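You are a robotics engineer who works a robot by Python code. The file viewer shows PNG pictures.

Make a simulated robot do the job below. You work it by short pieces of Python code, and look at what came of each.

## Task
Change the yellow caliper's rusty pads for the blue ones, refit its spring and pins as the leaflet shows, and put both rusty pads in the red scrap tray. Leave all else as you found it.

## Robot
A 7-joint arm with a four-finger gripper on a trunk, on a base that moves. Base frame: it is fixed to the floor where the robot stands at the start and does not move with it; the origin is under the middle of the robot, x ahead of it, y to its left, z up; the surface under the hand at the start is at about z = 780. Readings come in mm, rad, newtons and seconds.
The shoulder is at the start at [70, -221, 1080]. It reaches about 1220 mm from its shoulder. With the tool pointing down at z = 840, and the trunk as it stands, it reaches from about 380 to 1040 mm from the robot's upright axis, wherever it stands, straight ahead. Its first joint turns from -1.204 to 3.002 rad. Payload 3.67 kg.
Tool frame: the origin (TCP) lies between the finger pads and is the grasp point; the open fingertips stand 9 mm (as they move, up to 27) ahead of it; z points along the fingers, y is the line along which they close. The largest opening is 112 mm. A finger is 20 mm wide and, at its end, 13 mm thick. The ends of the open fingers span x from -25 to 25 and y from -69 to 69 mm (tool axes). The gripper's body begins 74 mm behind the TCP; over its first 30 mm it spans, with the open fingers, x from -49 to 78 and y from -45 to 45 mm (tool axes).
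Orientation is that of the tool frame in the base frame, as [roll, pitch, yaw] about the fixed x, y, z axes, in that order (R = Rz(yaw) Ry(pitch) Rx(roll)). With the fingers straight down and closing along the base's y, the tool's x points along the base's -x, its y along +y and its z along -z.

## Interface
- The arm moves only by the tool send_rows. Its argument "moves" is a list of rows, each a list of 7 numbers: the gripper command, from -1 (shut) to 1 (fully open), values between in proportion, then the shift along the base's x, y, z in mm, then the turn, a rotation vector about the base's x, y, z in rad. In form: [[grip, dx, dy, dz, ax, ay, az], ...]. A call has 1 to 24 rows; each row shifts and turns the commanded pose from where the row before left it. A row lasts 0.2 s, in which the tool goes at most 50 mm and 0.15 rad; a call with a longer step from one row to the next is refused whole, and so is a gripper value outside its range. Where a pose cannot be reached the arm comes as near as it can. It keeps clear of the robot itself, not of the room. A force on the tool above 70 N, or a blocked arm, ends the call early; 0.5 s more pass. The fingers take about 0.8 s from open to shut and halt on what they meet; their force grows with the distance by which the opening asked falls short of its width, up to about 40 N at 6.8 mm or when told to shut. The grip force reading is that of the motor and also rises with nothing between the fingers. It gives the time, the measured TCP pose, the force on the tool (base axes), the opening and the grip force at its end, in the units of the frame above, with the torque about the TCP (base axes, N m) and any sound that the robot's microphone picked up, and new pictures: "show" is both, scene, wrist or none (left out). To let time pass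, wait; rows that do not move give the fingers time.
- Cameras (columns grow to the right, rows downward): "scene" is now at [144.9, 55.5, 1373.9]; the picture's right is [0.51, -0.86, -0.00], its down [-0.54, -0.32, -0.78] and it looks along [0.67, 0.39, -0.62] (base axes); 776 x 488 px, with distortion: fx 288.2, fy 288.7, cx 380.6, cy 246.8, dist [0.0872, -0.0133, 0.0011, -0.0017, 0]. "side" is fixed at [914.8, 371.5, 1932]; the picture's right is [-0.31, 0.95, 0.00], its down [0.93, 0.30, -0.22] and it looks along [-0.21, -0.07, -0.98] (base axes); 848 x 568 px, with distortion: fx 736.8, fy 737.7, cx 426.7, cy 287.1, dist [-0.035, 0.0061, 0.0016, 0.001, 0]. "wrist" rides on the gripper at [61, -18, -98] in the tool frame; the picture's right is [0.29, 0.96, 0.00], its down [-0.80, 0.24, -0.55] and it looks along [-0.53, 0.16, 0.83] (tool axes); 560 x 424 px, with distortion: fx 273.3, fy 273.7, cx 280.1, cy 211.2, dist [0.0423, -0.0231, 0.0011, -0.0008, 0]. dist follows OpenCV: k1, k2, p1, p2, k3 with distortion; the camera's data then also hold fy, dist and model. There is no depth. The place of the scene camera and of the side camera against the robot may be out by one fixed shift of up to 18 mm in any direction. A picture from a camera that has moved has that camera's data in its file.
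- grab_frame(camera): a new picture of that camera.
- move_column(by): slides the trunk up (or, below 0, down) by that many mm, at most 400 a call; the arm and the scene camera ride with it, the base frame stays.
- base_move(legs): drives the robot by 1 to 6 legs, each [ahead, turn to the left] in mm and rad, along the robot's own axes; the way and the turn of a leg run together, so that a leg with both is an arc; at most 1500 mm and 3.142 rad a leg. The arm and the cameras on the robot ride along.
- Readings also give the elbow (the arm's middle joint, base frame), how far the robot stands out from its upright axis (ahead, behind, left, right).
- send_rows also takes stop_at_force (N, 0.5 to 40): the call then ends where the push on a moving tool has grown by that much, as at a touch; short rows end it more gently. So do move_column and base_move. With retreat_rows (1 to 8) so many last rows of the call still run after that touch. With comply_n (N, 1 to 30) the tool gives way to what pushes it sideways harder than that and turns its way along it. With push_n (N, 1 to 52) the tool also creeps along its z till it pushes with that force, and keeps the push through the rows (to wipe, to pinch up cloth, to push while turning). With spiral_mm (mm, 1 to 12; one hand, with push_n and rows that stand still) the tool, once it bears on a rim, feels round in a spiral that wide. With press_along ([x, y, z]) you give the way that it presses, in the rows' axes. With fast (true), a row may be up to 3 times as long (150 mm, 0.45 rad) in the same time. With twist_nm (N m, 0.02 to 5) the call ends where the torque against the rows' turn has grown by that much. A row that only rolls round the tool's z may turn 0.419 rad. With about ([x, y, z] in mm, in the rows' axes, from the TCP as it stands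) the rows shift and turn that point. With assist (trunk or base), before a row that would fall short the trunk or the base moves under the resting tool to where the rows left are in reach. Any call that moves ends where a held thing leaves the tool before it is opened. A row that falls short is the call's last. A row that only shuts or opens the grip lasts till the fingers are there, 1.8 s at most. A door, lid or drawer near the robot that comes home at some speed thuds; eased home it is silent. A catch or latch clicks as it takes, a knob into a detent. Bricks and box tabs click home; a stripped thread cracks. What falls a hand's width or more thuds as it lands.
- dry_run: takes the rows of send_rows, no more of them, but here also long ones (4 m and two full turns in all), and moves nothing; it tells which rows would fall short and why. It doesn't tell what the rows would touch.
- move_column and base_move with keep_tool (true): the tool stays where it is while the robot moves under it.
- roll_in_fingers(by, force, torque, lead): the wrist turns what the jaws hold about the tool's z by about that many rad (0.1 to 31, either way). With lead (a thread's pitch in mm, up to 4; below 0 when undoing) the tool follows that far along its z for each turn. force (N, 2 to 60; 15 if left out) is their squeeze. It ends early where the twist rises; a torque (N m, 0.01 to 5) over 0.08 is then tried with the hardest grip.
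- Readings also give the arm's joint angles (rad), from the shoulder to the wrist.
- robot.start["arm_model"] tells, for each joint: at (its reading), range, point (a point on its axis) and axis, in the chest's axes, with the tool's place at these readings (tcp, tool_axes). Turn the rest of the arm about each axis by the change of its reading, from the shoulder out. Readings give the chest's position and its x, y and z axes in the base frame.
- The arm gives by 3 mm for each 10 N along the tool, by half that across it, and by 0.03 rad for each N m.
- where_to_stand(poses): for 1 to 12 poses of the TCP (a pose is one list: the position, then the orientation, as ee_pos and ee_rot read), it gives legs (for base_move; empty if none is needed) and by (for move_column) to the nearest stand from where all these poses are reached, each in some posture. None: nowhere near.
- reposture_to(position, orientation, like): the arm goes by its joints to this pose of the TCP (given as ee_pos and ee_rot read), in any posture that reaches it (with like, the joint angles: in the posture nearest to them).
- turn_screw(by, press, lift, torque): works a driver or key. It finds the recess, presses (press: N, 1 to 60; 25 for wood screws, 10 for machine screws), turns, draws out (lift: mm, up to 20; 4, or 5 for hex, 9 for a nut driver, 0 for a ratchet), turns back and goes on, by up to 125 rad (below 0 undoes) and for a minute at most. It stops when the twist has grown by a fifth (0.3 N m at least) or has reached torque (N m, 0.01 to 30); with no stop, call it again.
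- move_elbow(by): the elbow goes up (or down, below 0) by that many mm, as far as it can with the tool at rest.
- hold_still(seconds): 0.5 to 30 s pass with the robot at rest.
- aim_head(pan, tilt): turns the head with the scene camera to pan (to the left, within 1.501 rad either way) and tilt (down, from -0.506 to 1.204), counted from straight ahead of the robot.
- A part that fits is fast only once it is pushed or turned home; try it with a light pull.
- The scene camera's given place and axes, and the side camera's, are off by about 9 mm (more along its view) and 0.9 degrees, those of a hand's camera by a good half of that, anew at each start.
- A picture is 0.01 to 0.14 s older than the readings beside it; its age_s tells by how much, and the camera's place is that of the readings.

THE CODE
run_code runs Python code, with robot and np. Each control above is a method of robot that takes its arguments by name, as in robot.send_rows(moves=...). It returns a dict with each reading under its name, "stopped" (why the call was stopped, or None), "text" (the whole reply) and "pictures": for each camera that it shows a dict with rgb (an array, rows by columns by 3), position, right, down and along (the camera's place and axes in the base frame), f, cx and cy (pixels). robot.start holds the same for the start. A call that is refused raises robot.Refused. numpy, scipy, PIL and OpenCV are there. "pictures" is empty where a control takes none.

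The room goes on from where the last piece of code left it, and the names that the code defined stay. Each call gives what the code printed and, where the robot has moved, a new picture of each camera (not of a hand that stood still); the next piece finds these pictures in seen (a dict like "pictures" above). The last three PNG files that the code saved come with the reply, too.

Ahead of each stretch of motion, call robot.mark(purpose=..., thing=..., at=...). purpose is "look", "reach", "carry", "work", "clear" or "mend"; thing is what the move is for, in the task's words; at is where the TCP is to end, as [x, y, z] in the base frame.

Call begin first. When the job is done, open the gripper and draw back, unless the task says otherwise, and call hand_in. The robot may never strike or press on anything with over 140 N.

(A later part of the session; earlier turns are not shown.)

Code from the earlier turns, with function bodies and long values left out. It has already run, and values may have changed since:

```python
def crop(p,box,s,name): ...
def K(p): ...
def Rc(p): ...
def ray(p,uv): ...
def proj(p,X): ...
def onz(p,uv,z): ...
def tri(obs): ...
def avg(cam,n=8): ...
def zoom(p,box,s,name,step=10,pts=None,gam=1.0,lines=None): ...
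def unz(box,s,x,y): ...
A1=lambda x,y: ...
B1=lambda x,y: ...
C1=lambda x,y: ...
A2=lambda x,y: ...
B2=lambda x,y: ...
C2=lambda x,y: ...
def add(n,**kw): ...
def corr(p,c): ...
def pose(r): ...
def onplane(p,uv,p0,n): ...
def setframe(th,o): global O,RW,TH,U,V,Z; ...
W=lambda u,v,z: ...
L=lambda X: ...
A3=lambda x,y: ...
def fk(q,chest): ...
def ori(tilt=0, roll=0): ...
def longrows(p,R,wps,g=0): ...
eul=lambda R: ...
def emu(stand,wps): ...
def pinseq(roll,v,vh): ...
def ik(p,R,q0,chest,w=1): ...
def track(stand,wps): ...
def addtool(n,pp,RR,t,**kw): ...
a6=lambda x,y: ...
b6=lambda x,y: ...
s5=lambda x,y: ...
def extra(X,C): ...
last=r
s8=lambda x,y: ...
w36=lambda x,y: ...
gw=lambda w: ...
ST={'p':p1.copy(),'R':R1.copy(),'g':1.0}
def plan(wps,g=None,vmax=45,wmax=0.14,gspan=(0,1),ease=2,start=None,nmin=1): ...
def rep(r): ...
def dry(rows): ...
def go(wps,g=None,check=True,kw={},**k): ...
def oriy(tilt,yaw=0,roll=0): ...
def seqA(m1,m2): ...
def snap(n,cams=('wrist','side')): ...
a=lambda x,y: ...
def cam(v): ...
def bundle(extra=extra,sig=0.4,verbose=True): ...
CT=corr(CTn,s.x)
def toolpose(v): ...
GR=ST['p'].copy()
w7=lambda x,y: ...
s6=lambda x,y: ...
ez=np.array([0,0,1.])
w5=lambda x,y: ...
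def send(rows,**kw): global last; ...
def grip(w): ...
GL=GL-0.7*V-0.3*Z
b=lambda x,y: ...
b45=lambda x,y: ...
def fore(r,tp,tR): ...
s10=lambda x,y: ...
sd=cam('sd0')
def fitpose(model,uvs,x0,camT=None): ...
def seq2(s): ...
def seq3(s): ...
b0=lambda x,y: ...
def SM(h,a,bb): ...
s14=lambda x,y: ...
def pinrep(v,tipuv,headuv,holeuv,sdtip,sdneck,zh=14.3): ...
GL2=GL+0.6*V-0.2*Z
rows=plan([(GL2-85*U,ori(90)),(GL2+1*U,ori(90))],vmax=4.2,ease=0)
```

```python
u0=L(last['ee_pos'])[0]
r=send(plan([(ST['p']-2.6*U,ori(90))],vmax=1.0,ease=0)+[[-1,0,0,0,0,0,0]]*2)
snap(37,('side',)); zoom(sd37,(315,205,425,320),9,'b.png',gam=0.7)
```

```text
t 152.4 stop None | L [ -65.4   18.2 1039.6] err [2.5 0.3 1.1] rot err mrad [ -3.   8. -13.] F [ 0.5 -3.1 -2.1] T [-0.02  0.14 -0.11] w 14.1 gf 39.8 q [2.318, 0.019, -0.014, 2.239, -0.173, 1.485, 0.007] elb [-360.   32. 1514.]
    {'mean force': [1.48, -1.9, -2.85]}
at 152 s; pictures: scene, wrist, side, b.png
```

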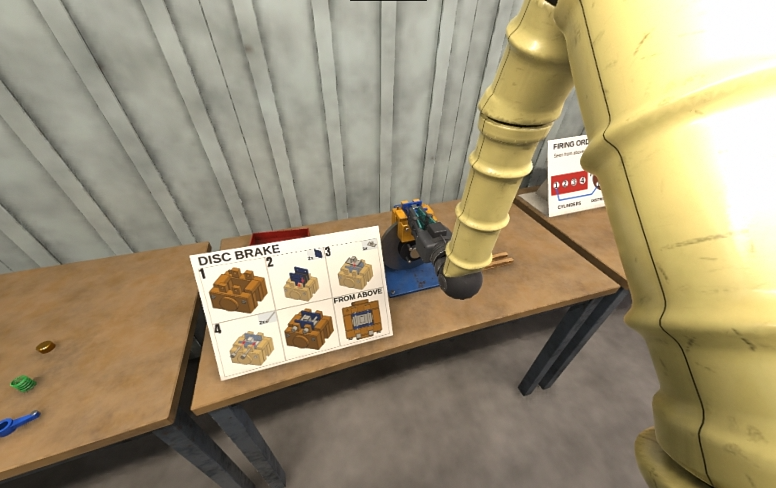

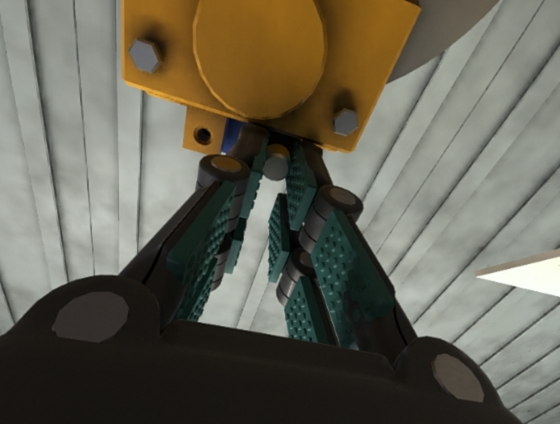

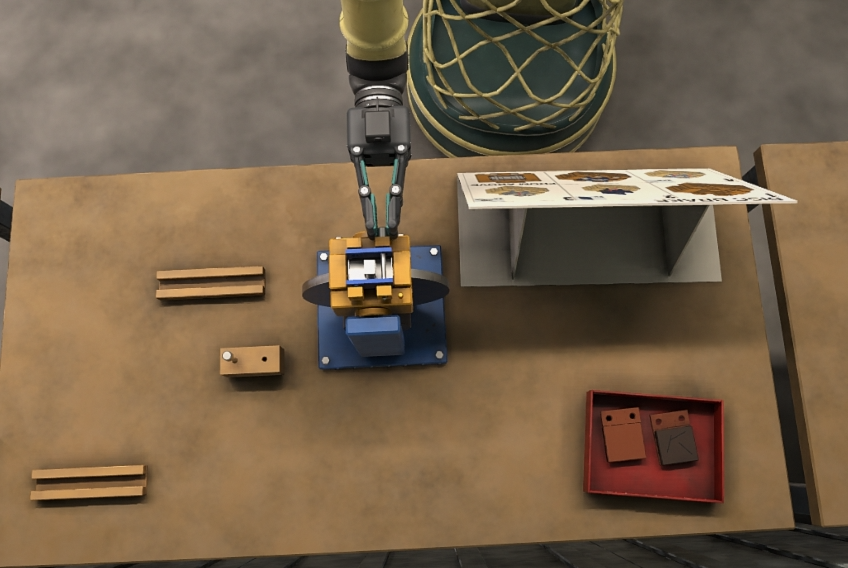

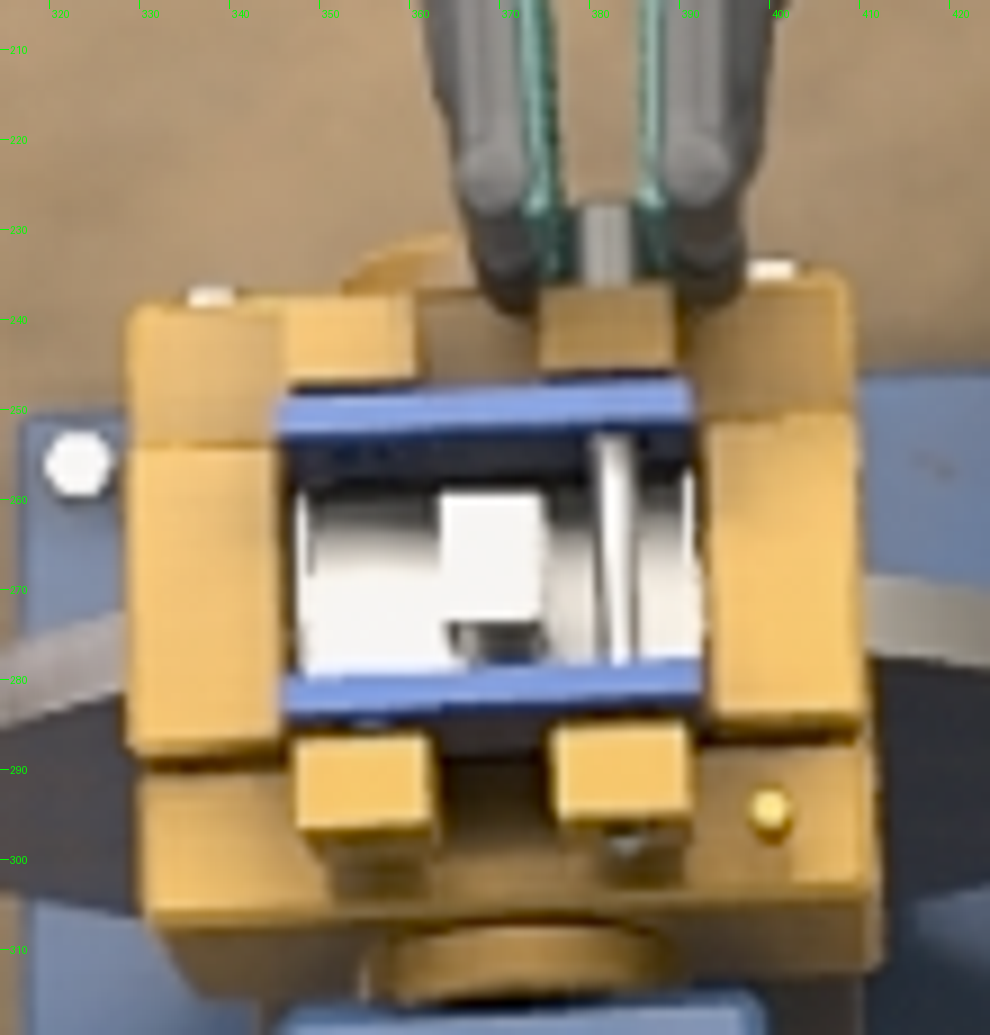

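```python
r=send(plan([(ST['p']-1.4*U,ori(90))],vmax=1.0,ease=0)+[[-1,0,0,0,0,0,0]]*2)
f=np.array(r['mean force'])@U; du=L(r['ee_pos'])[0]-u0; print('pull',f,'moved',du)
if f>2 and du>-1.6:
    P_=ST['p'].copy()
    robot.mark(purpose='clear',thing="left pin",at=(P_-28*U).tolist())
    send(grip(27))
    GP=W(78.3,-221.8,875.5)-ori(0)@np.array([14.3,0,14])
    robot.mark(purpose='reach',thing="right pin",at=GP.tolist())
    go([(P_-28*U,ori(90)),(W(-130,-30,1042),ori(80)),(W(-70,-170,1030),ori(45)),(GP+75*Z-22*U,ori(7)),(GP+28*Z,ori(0))])
    snap(38)
    zoom(wr38,(200,30,400,200),5,'a.png',gam=0.8); zoom(sd38,(315,205,425,320),9,'b.png',gam=0.7)
    pp,RR=toolpose('wr38'); print(L(pp),L(ST['p']))
```

```text
t 153.3 stop None | L [ -65.4   18.2 1039.7] err [3.9 0.3 1.2] rot err mrad [ -3.   6. -11.] F [ 5.8 -2.4 -3.4] T [-0.    0.08 -0.1 ] w 14.1 gf 40.2 q [2.318, 0.019, -0.014, 2.241, -0.175, 1.489, 0.007] elb [-360.   32. 1514.]
    {'mean force': [5.95, 0.02, -2.85]}
pull 5.547830629959164 moved -0.09311831251619651
t 154.8 stop None | L [ -65.3   17.8 1039.5] err [ 4.1 -0.1  1. ] rot err mrad [-2.  4. -4.] F [-0.4  0.4  0.5] T [ 0.01  0.02 -0.02] w 26.3 gf 0.0 q [2.316, 0.021, -0.016, 2.238, -0.18, 1.489, 0.009] elb [-363.   33. 1513.]
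    {'mean force': [-0.22, -0.1, -0.16]}
t 158.4 stop None | L [  91.7 -223.4  917.5] err [-0.9 -1.6  0. ] rot err mrad [-3.  4.  1.] F [-0.4 -0.5  0.6] T [0.01 0.04 0.  ] w 26.3 gf 0.1 q [1.937, 0.457, 0.475, 0.981, -0.691, -1.107, -0.051] elb [-347. -174. 1331.]
[  90.86  -223.791  917.798] [  92.6 -221.8  917.5]
at 158 s; pictures: scene, wrist, side, a.png, b.png
```

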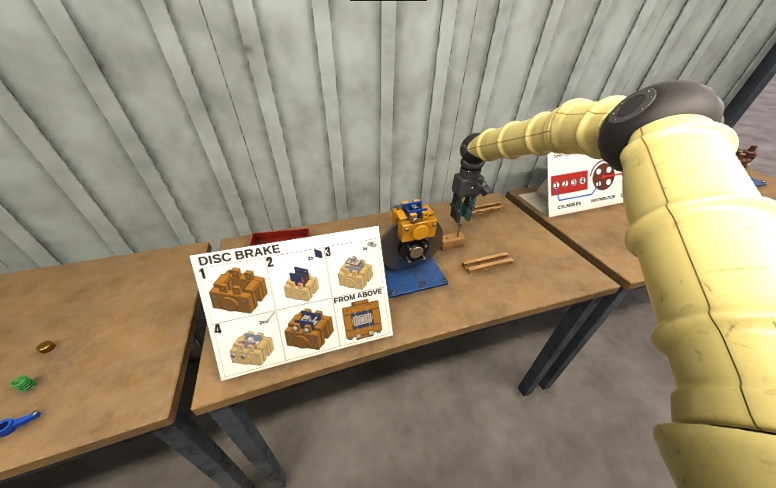

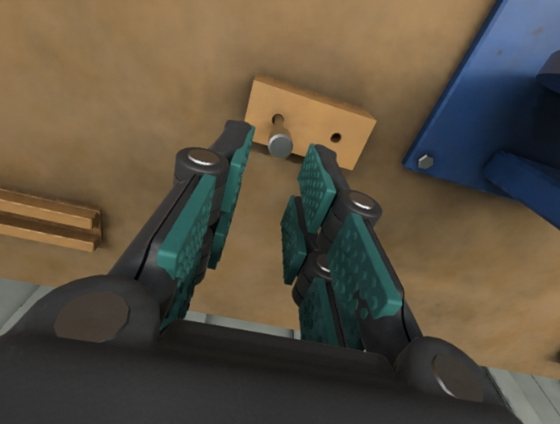

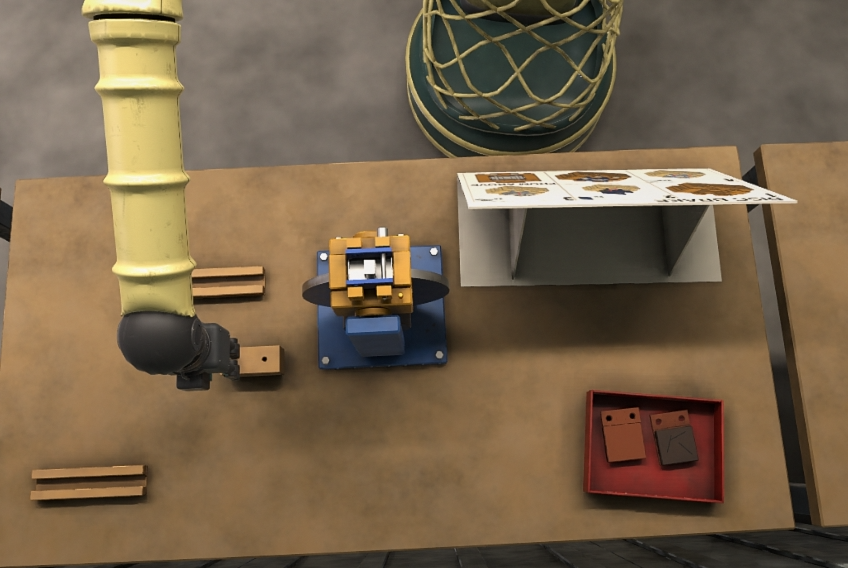

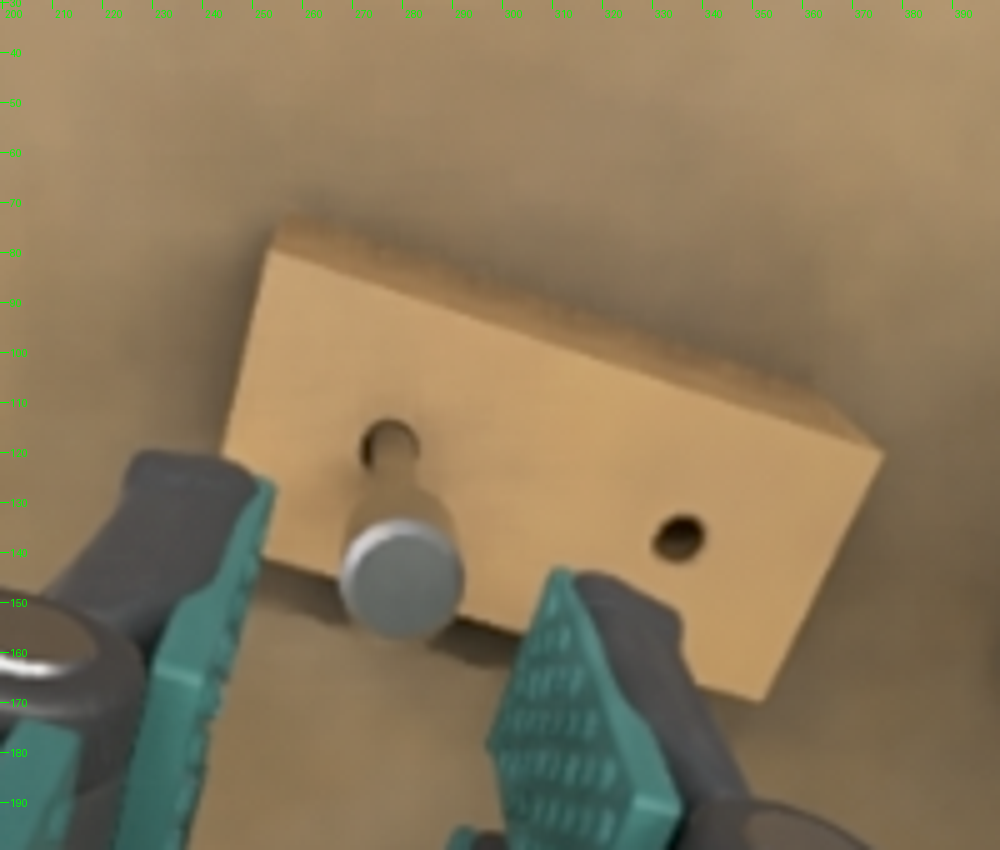

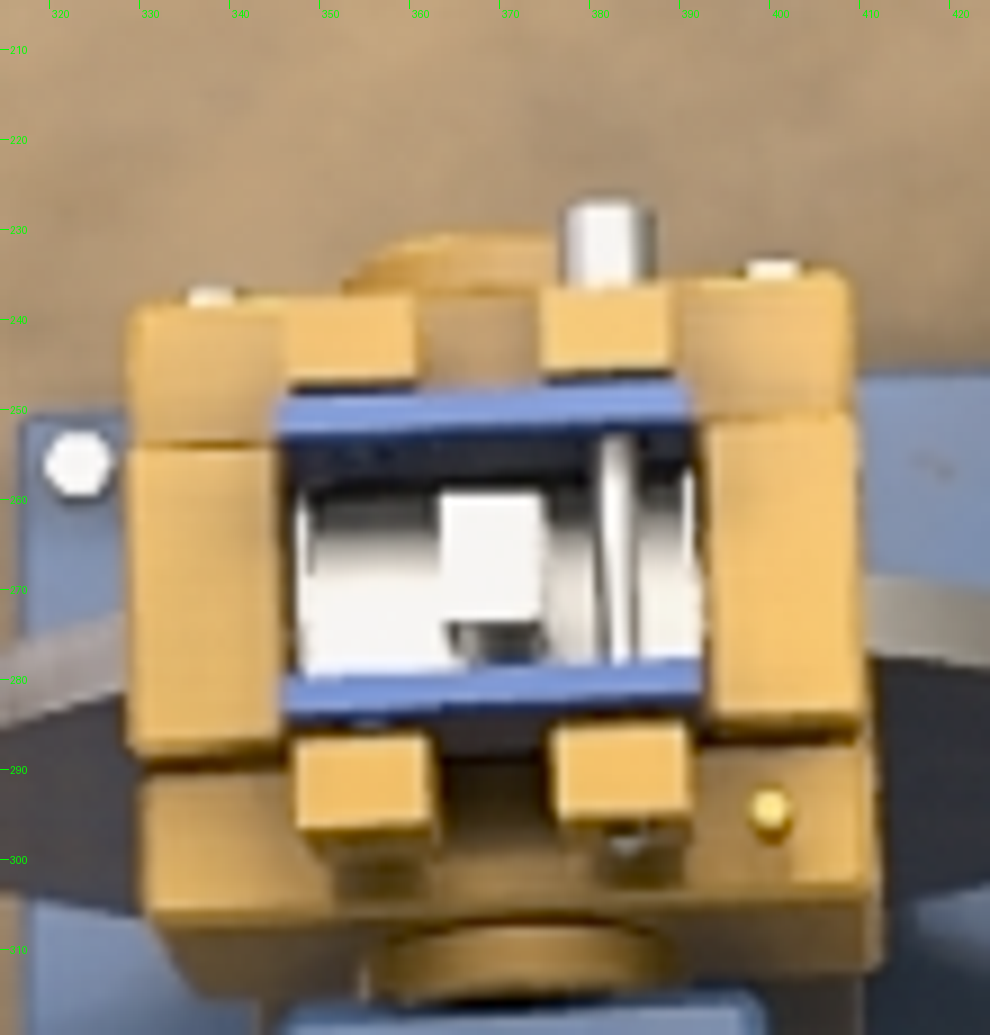

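```python
c=cam('wr38'); h=onz(c,w5(402,581),875.5); ho=onz(c,w5(390,448),817); print(L(h),L(ho))
want=L(h); want[1]=0.3*L(h)[1]+0.7*L(ho)[1]
d=W(*want)-(pp+RR@np.array([14.3,0,14.3])); print(d@RW)
GP=ST['p']+d
r=send(plan([(GP+14*Z,ori(0)),(GP,ori(0))],vmax=12)+grip(0)); snap(39,('wrist',))
ok=13<r['width']<15 and np.linalg.norm(r['ft_force'])<6
if ok:
    robot.mark(purpose='carry',thing="right pin",at=(GR-96*U).tolist())
    r=send(plan([(GP+46*Z,ori(0))],vmax=14,ease=1))
    if np.linalg.norm(r['ft_force'])<2.5:
        go([(GP+80*Z-25*U,ori(8)),(W(-70,-190,1030),ori(42)),(W(-166,-90,1048),ori(74)),(GR-96*U,ori(90))],vmax=42,wmax=0.135)
snap(40)
zoom(wr40,(220,70,360,210),7,'a.png',gam=0.7)
zoom(sd40,(315,130,425,310),6,'b.png',gam=0.8)
```

```text
[  76.905 -222.14   875.5  ] [  78.836 -223.253  817.   ]
[  0.392   0.863 -28.045]
t 160.8 stop None | L [  94.2 -220.9  889.7] err [1.2 0.1 0.2] rot err mrad [-2.  1.  0.] F [ 0.7 -0.4 -0.1] T [ 0.03 -0.08  0.01] w 14.2 gf 39.7 q [1.906, 0.45, 0.469, 0.976, -0.688, -1.073, -0.051] elb [-341. -174. 1317.]
t 162.3 stop None | L [  93.4 -222.2  935.7] err [ 0.4 -1.3  0.2] rot err mrad [-2.  2. -1.] F [ 0.5 -0.5 -0.2] T [-0.02 -0.02 -0.02] w 14.2 gf 39.5 q [1.965, 0.449, 0.459, 0.984, -0.674, -1.122, -0.054] elb [-351. -172. 1342.]
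t 165.8 stop None | L [-160.5  -19.5 1040.6] err [ 1.3 -1.4  1.6] rot err mrad [-4. 11. -5.] F [ 0.2  0.2 -0.8] T [0.01 0.01 0.04] w 14.2 gf 39.7 q [2.347, 0.162, -0.089, 2.417, -0.333, 1.621, -0.077] elb [-387.  -44. 1523.]
at 166 s; pictures: scene, wrist, side, a.png, b.png
```

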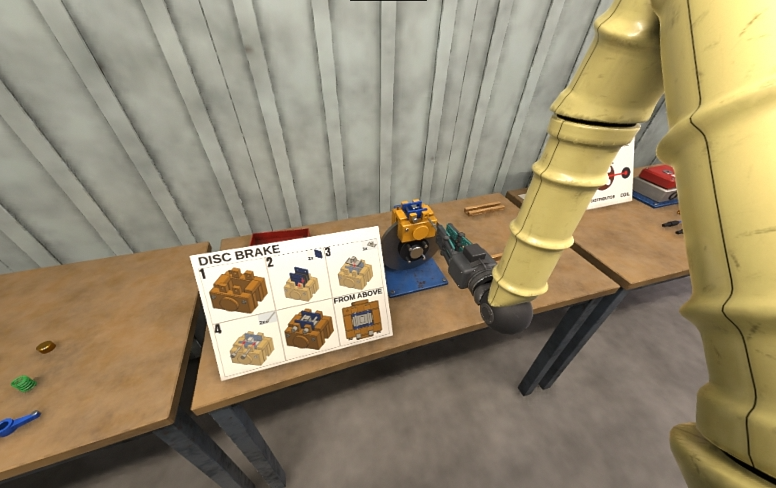

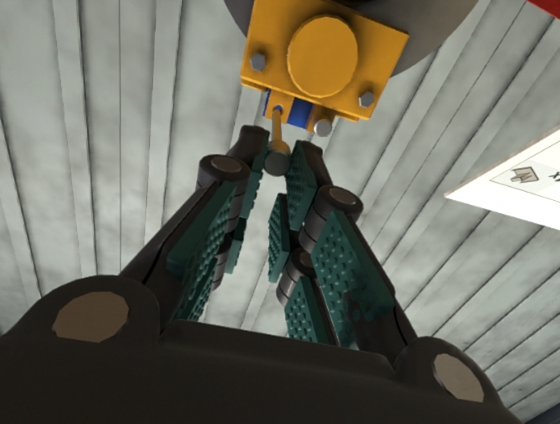

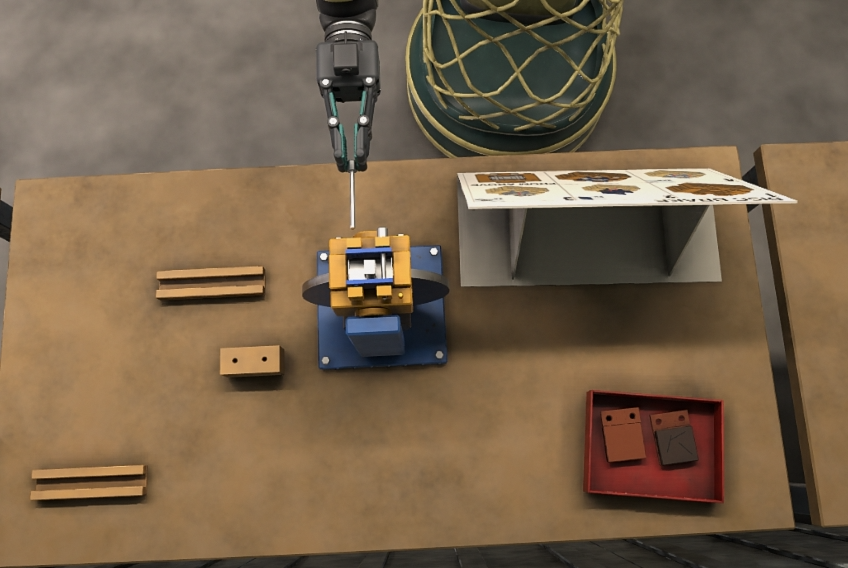

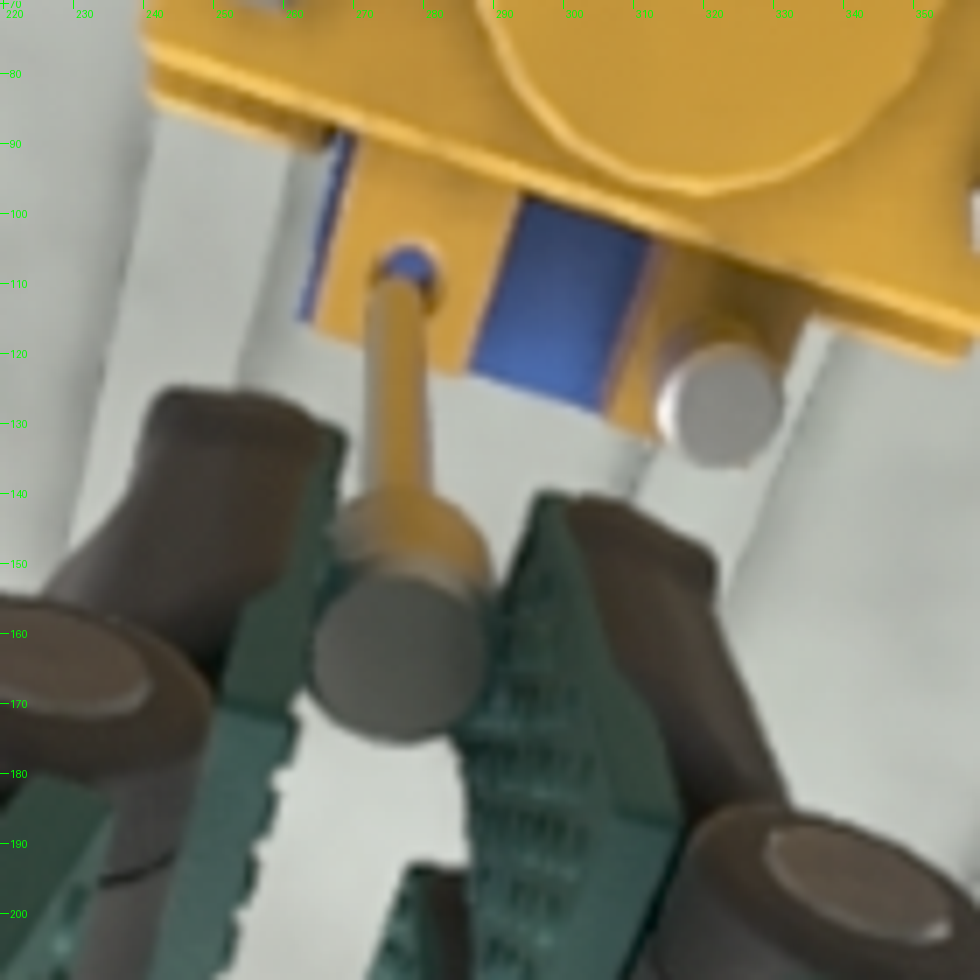

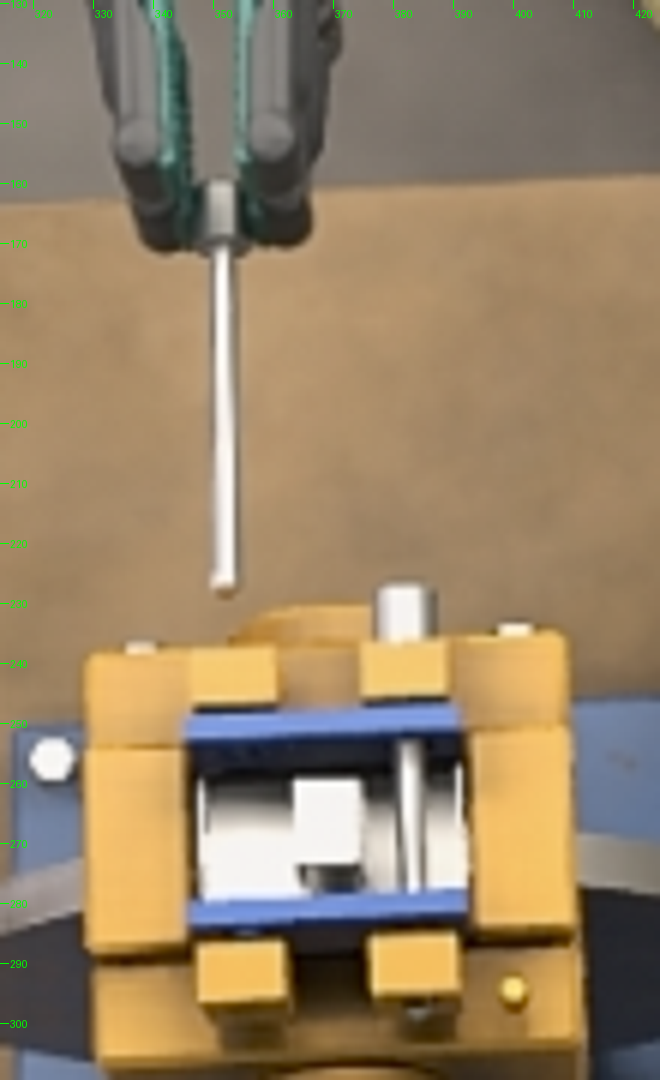

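```python
t,h,dT,dH=pinrep('wr40',(393,303),(399,660),(406,275),(224,583),(220,252),15)
```

```text
wr40 tool tip [ 14.   -1.6 107. ] head [14.9 -0.3 15. ] | tip-hole [-18.1  -1.5  -0.8] head-hole [-110.1    0.2   -0.5] hole [ -38.3  -18.6 1025.8]
   side tip [ -55.4  -20.3 1025. ] neck [-130.8  -19.4 1025. ]
at 166 s; pictures: none, as the robot has not moved
```

```python
GR2=GR+0.8*V+0.6*Z-1*U; RP=oriy(90,0.45)
robot.mark(purpose='work',thing="right pin",at=GR2.tolist())
rows=plan([(GR2-85*U,RP),(GR2+2*U,RP)],vmax=4.2,ease=0); print(len(rows))
r=send(rows,stop_at_force=14)
if not r['stopped']:
    r=send(plan([(ST['p']+7*U,RP)],vmax=1.0,ease=0),stop_at_force=11)
snap(41)
zoom(wr41,(190,70,390,270),5,'a.png',gam=0.6)
zoom(sd41,(315,205,425,320),9,'b.png',gam=0.7)
```

```text
24
t 169.7 stop stopped in row 17: the force on the tool changed by as much as was asked; the commanded pose now lies on the row's line, as far along as the tool got | L [-100.7  -18.4 1040.5] err [ 0.  -1.2  0.9] rot err mrad [-8.  2. -7.] F [ 4.9 -4.  -1.6] T [-0.05  0.03 -0.2 ] w 14.2 gf 39.3 q [2.332, 0.143, -0.049, 2.295, -0.297, 1.522, -0.059] elb [-380.  -29. 1519.]
    {'stopped in row 17': "the force on the tool changed by as much as was asked; the commanded pose now lies on the row's line, as far along as the tool got"}
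at 170 s; pictures: scene, wrist, side, a.png, b.png
```

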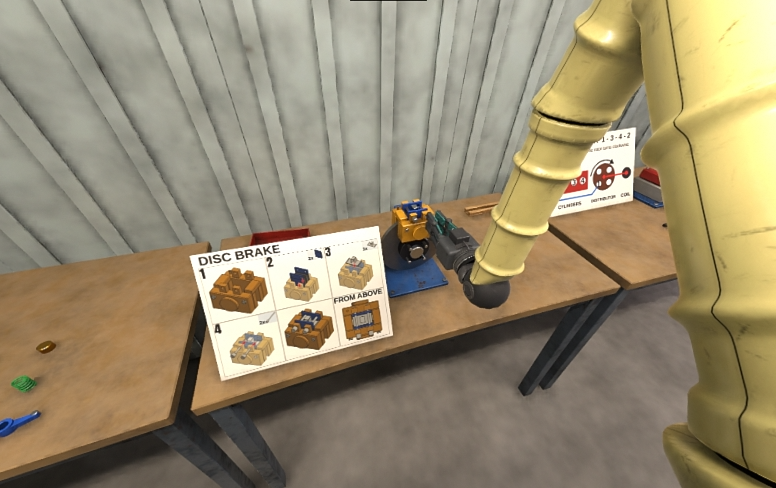

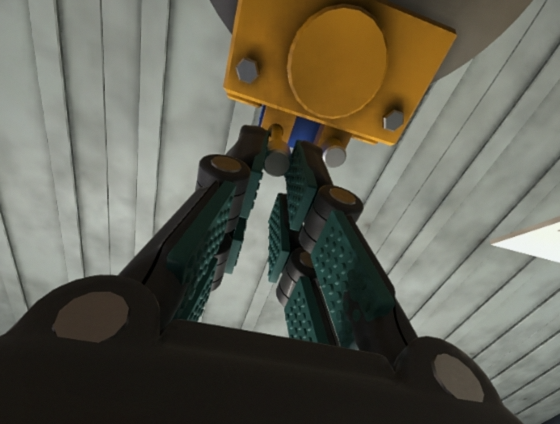

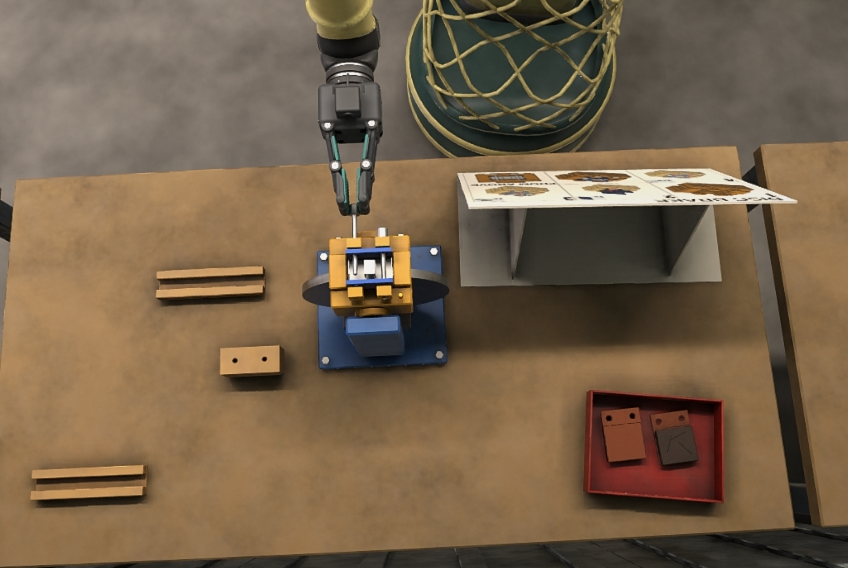

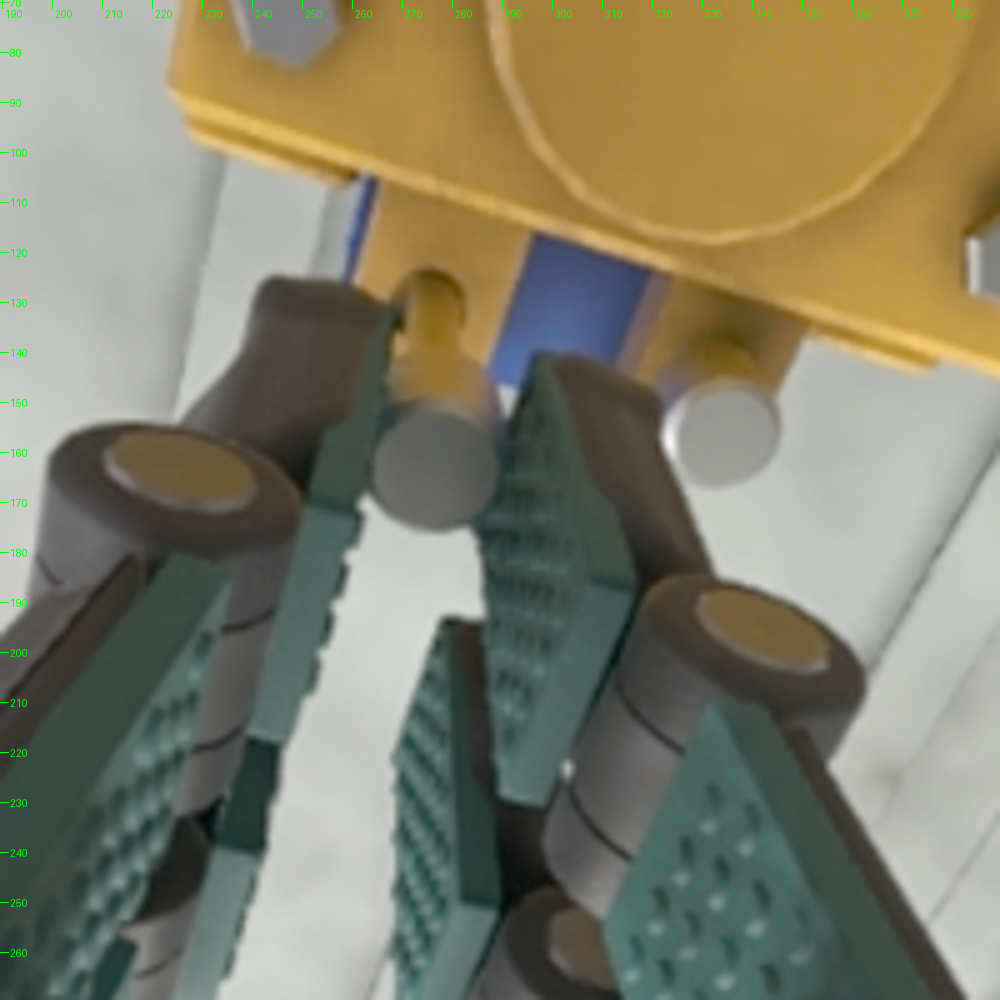

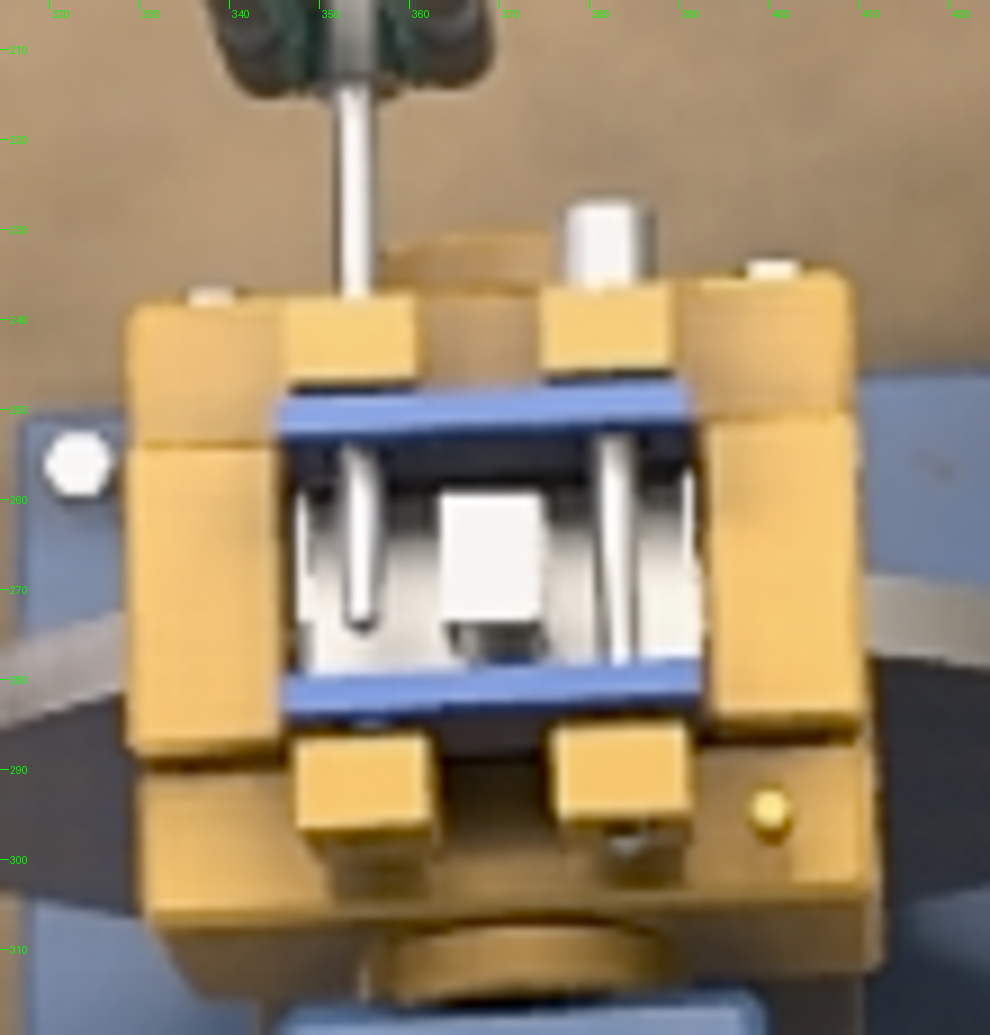

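```python
s9=lambda x,y:unz((315,205),9,x,y)
print([L(onz(sd,s9(*qq),1025)).round(1) for qq in [(354,100),(357,285),(361,470),(362,615),(615,470),(621,640)]])
GR2=GR2-0.7*V-0.3*Z
rows=plan([(GR2-29*U,RP),(GR2+2*U,RP)],vmax=2.5,ease=0)
r=send(rows,stop_at_force=22)
snap(42)
zoom(sd42,(315,205,425,320),9,'b.png',gam=0.7)
```

```text
[array([ -70.1,  -17.4, 1025. ]), array([ -42.5,  -17.6, 1025. ]), array([ -15.3,  -17.7, 1025. ]), array([   5.8,  -18.1, 1025. ]), array([ -13.5,   18.1, 1025. ]), array([  11.2,   18. , 1025. ])]
t 173.2 stop None | L [ -74.   -17.4 1040.2] err [-9.2  0.5  0.9] rot err mrad [-6.  7. -6.] F [-9.1 -3.2 -0.1] T [-0.08  0.21 -0.16] w 14.2 gf 39.4 q [2.323, 0.134, -0.033, 2.232, -0.281, 1.461, -0.049] elb [-376.  -26. 1516.]
at 173 s; pictures: scene, wrist, side, b.png
```

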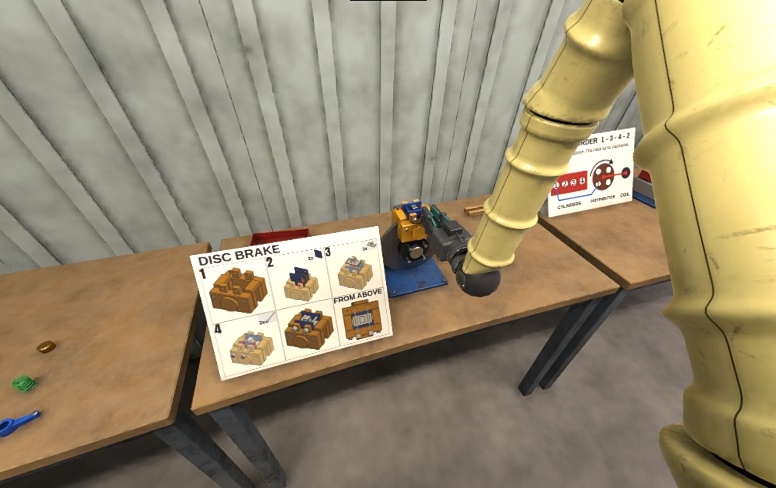

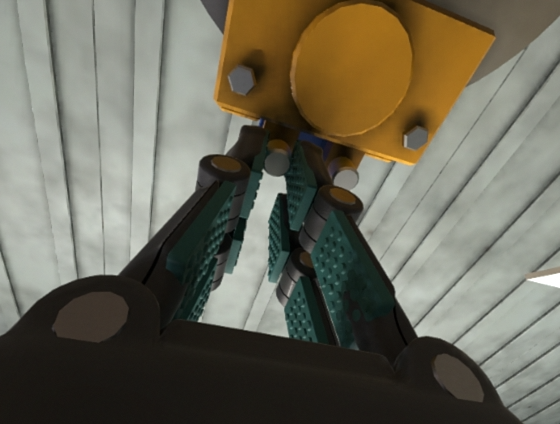

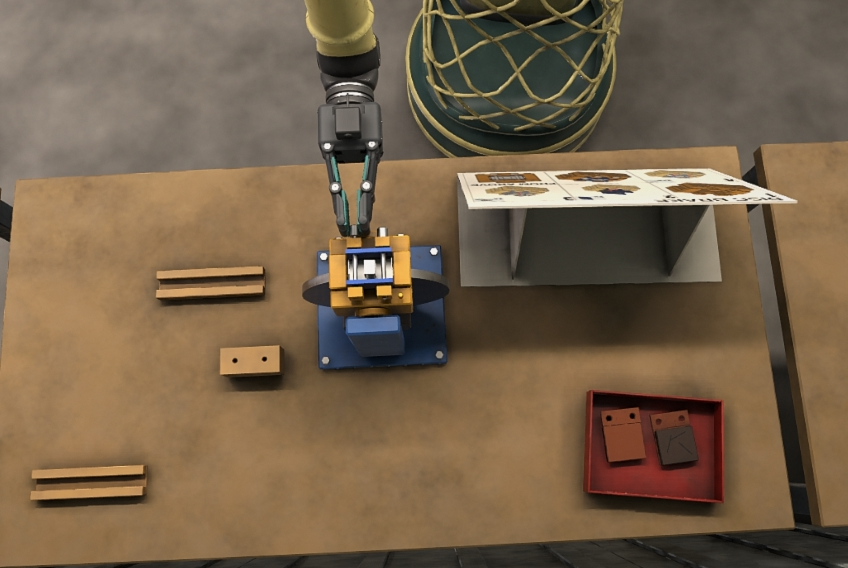

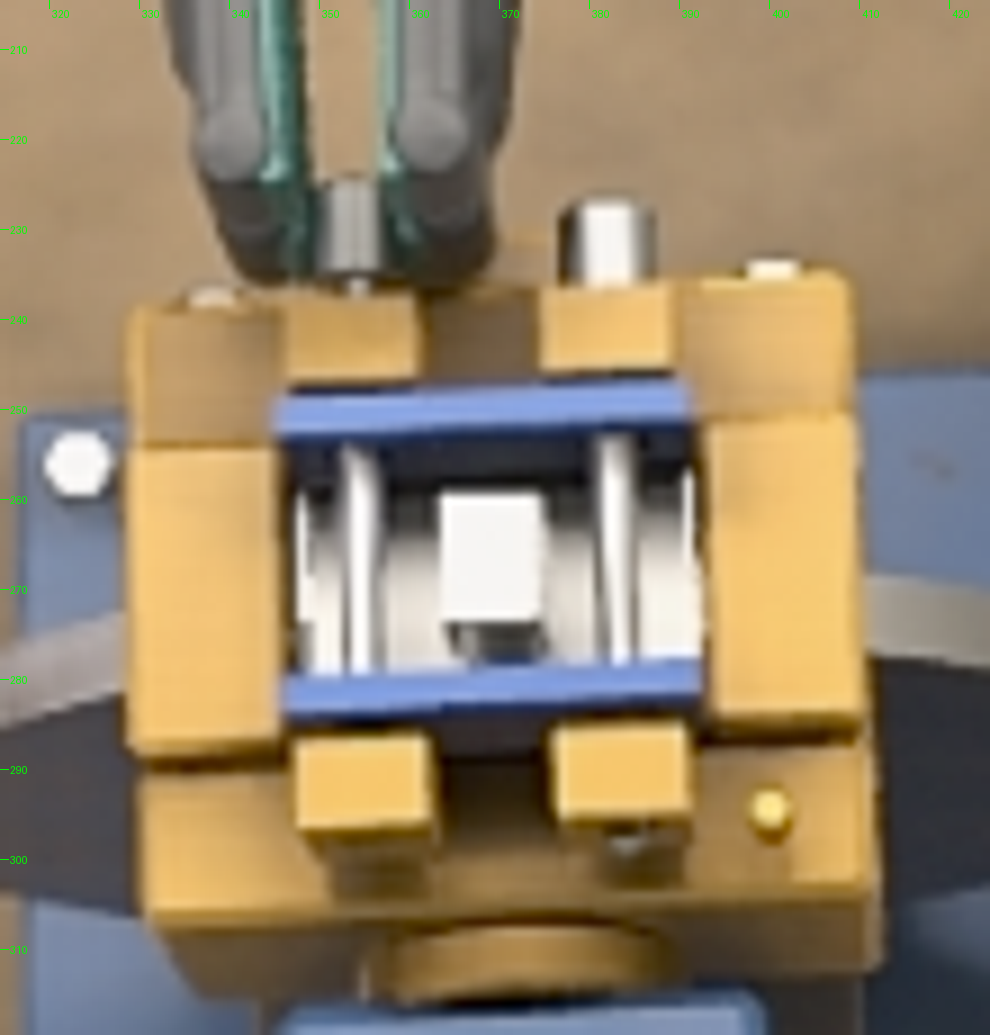

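```python
r=send(plan([(ST['p']+15*U-0.6*V,RP)],vmax=1.25,ease=0),stop_at_force=11)
snap(43)
zoom(sd43,(315,205,425,320),9,'b.png',gam=0.7)
zoom(wr43,(190,70,390,270),5,'a.png',gam=0.6)
```

```text
t 175.9 stop stopped in row 11: the force on the tool changed by as much as was asked; the commanded pose now lies on the row's line, as far along as the tool got | L [ -67.4  -17.8 1040.5] err [0.  0.  1.2] rot err mrad [-8. 12. -9.] F [-4.2 -3.9 -0.2] T [-0.09  0.06 -0.05] w 14.2 gf 40.1 q [2.325, 0.133, -0.031, 2.224, -0.276, 1.449, -0.049] elb [-376.  -24. 1516.]
    {'heard': 'snap', 'stopped in row 11': "the force on the tool changed by as much as was asked; the commanded pose now lies on the row's line, as far along as the tool got"}
at 176 s; pictures: scene, wrist, side, b.png, a.png
```

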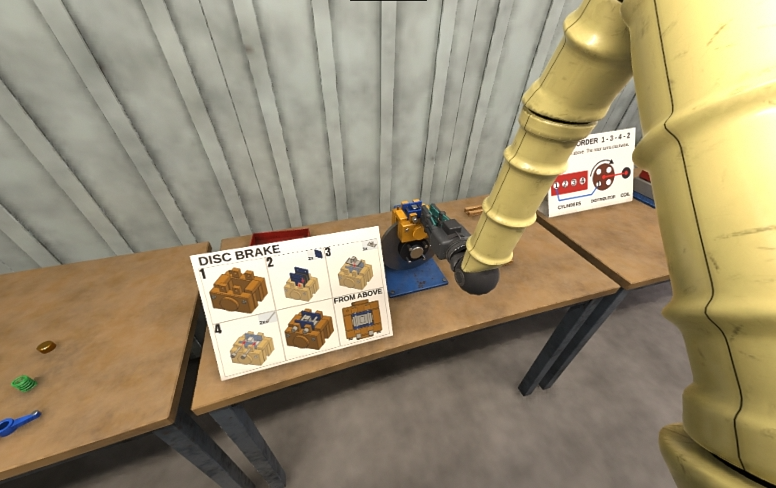

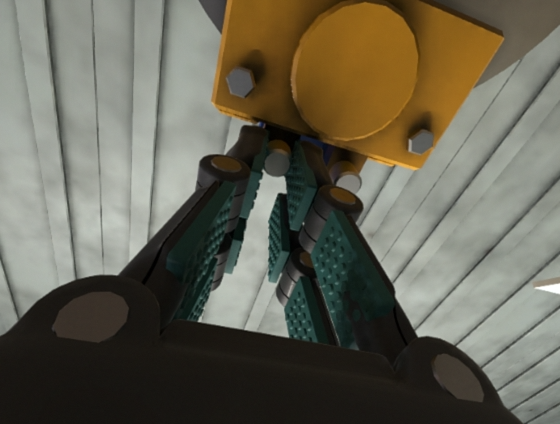

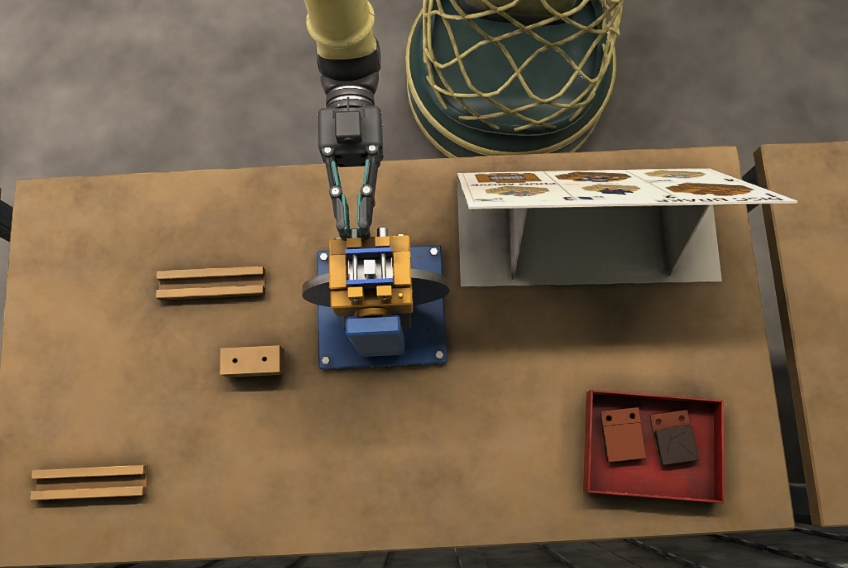

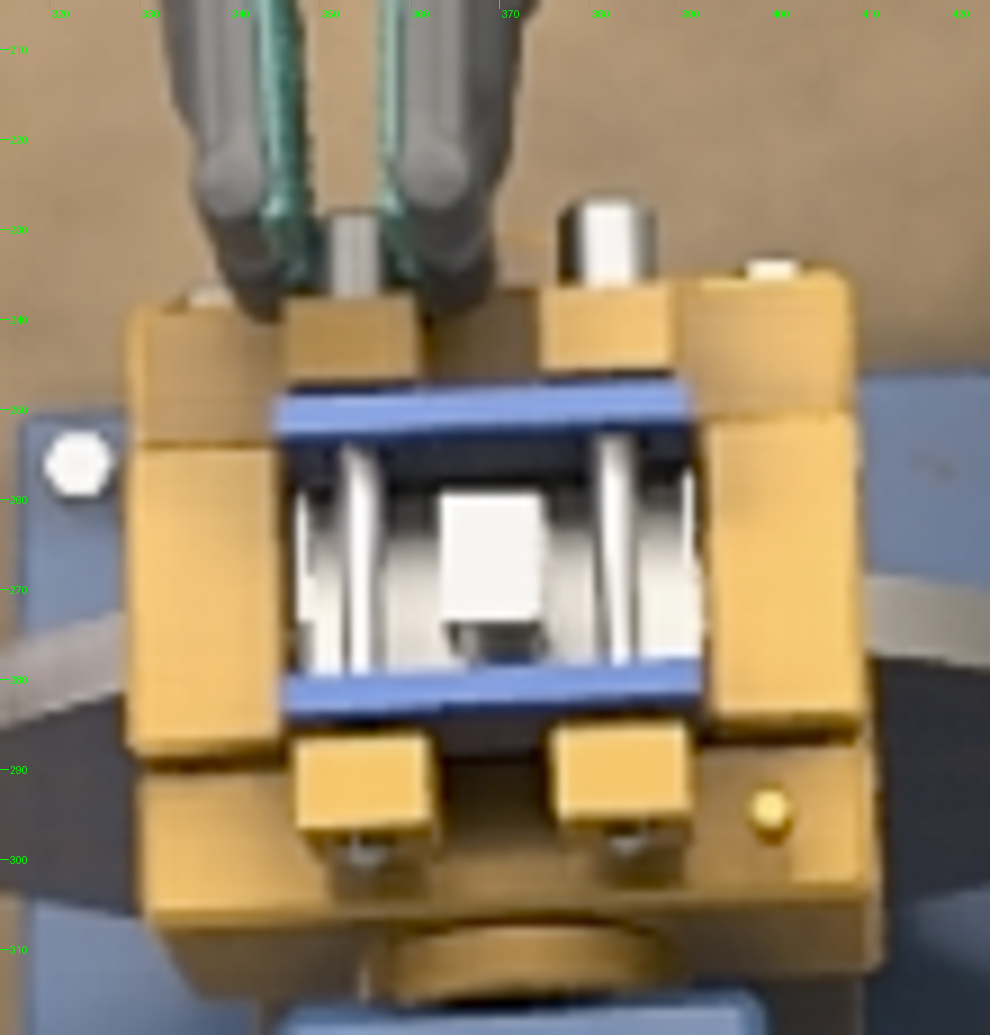

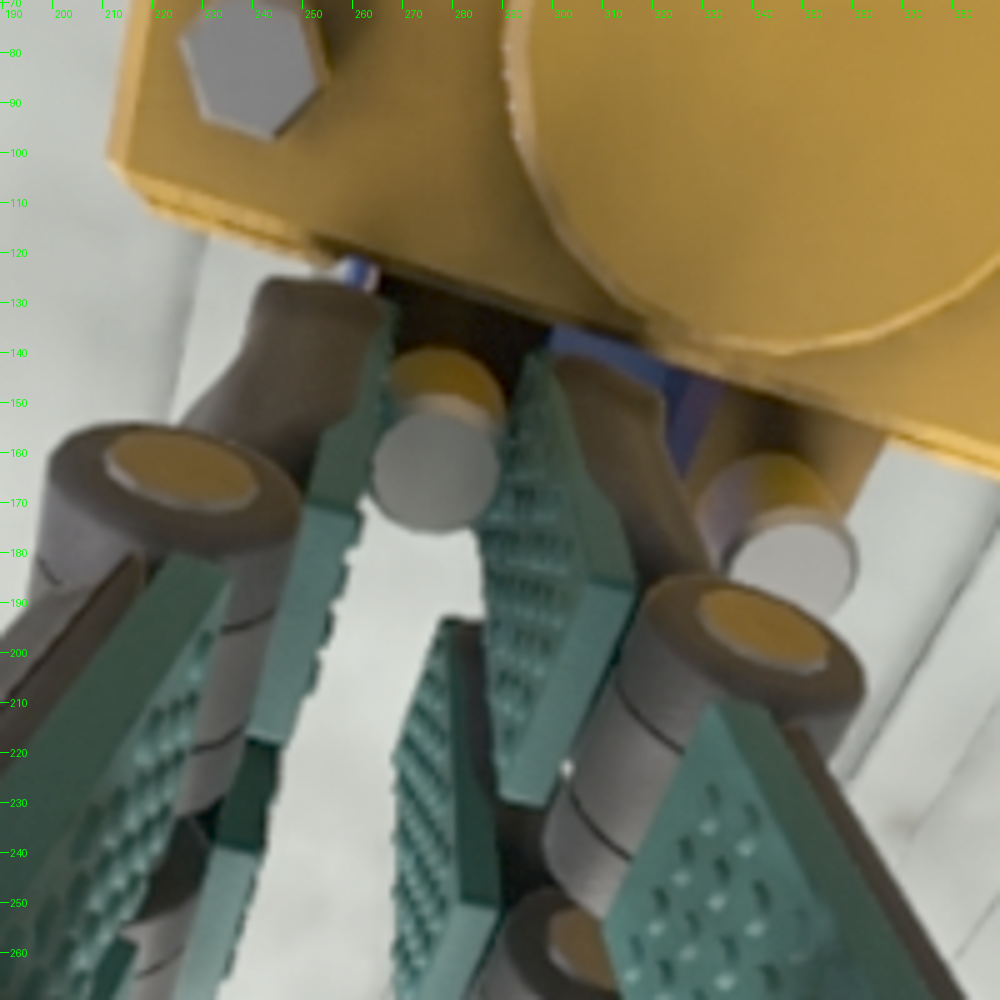

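```python
u0=L(last['ee_pos'])[0]
r=send(plan([(ST['p']-3.3*U,RP)],vmax=1.0,ease=0)+[[-1,0,0,0,0,0,0]]*2)
f=np.array(r['mean force'])@U; du=L(r['ee_pos'])[0]-u0; print('pull',f,'moved',du)
snap(44,('side',)); zoom(sd44,(315,205,425,320),9,'b.png',gam=0.7)
```

```text
t 177.3 stop None | L [ -67.5  -17.8 1040.3] err [ 3.2 -0.   1. ] rot err mrad [-4.  3. -8.] F [ 3.4 -4.  -2.4] T [-0.06  0.03 -0.19] w 14.2 gf 40.0 q [2.321, 0.136, -0.031, 2.224, -0.281, 1.459, -0.047] elb [-377.  -27. 1515.]
    {'mean force': [4.87, -3.58, -2.42]}
pull 3.2297665104161473 moved -0.1295734887486617
at 177 s; pictures: scene, wrist, side, b.png
```

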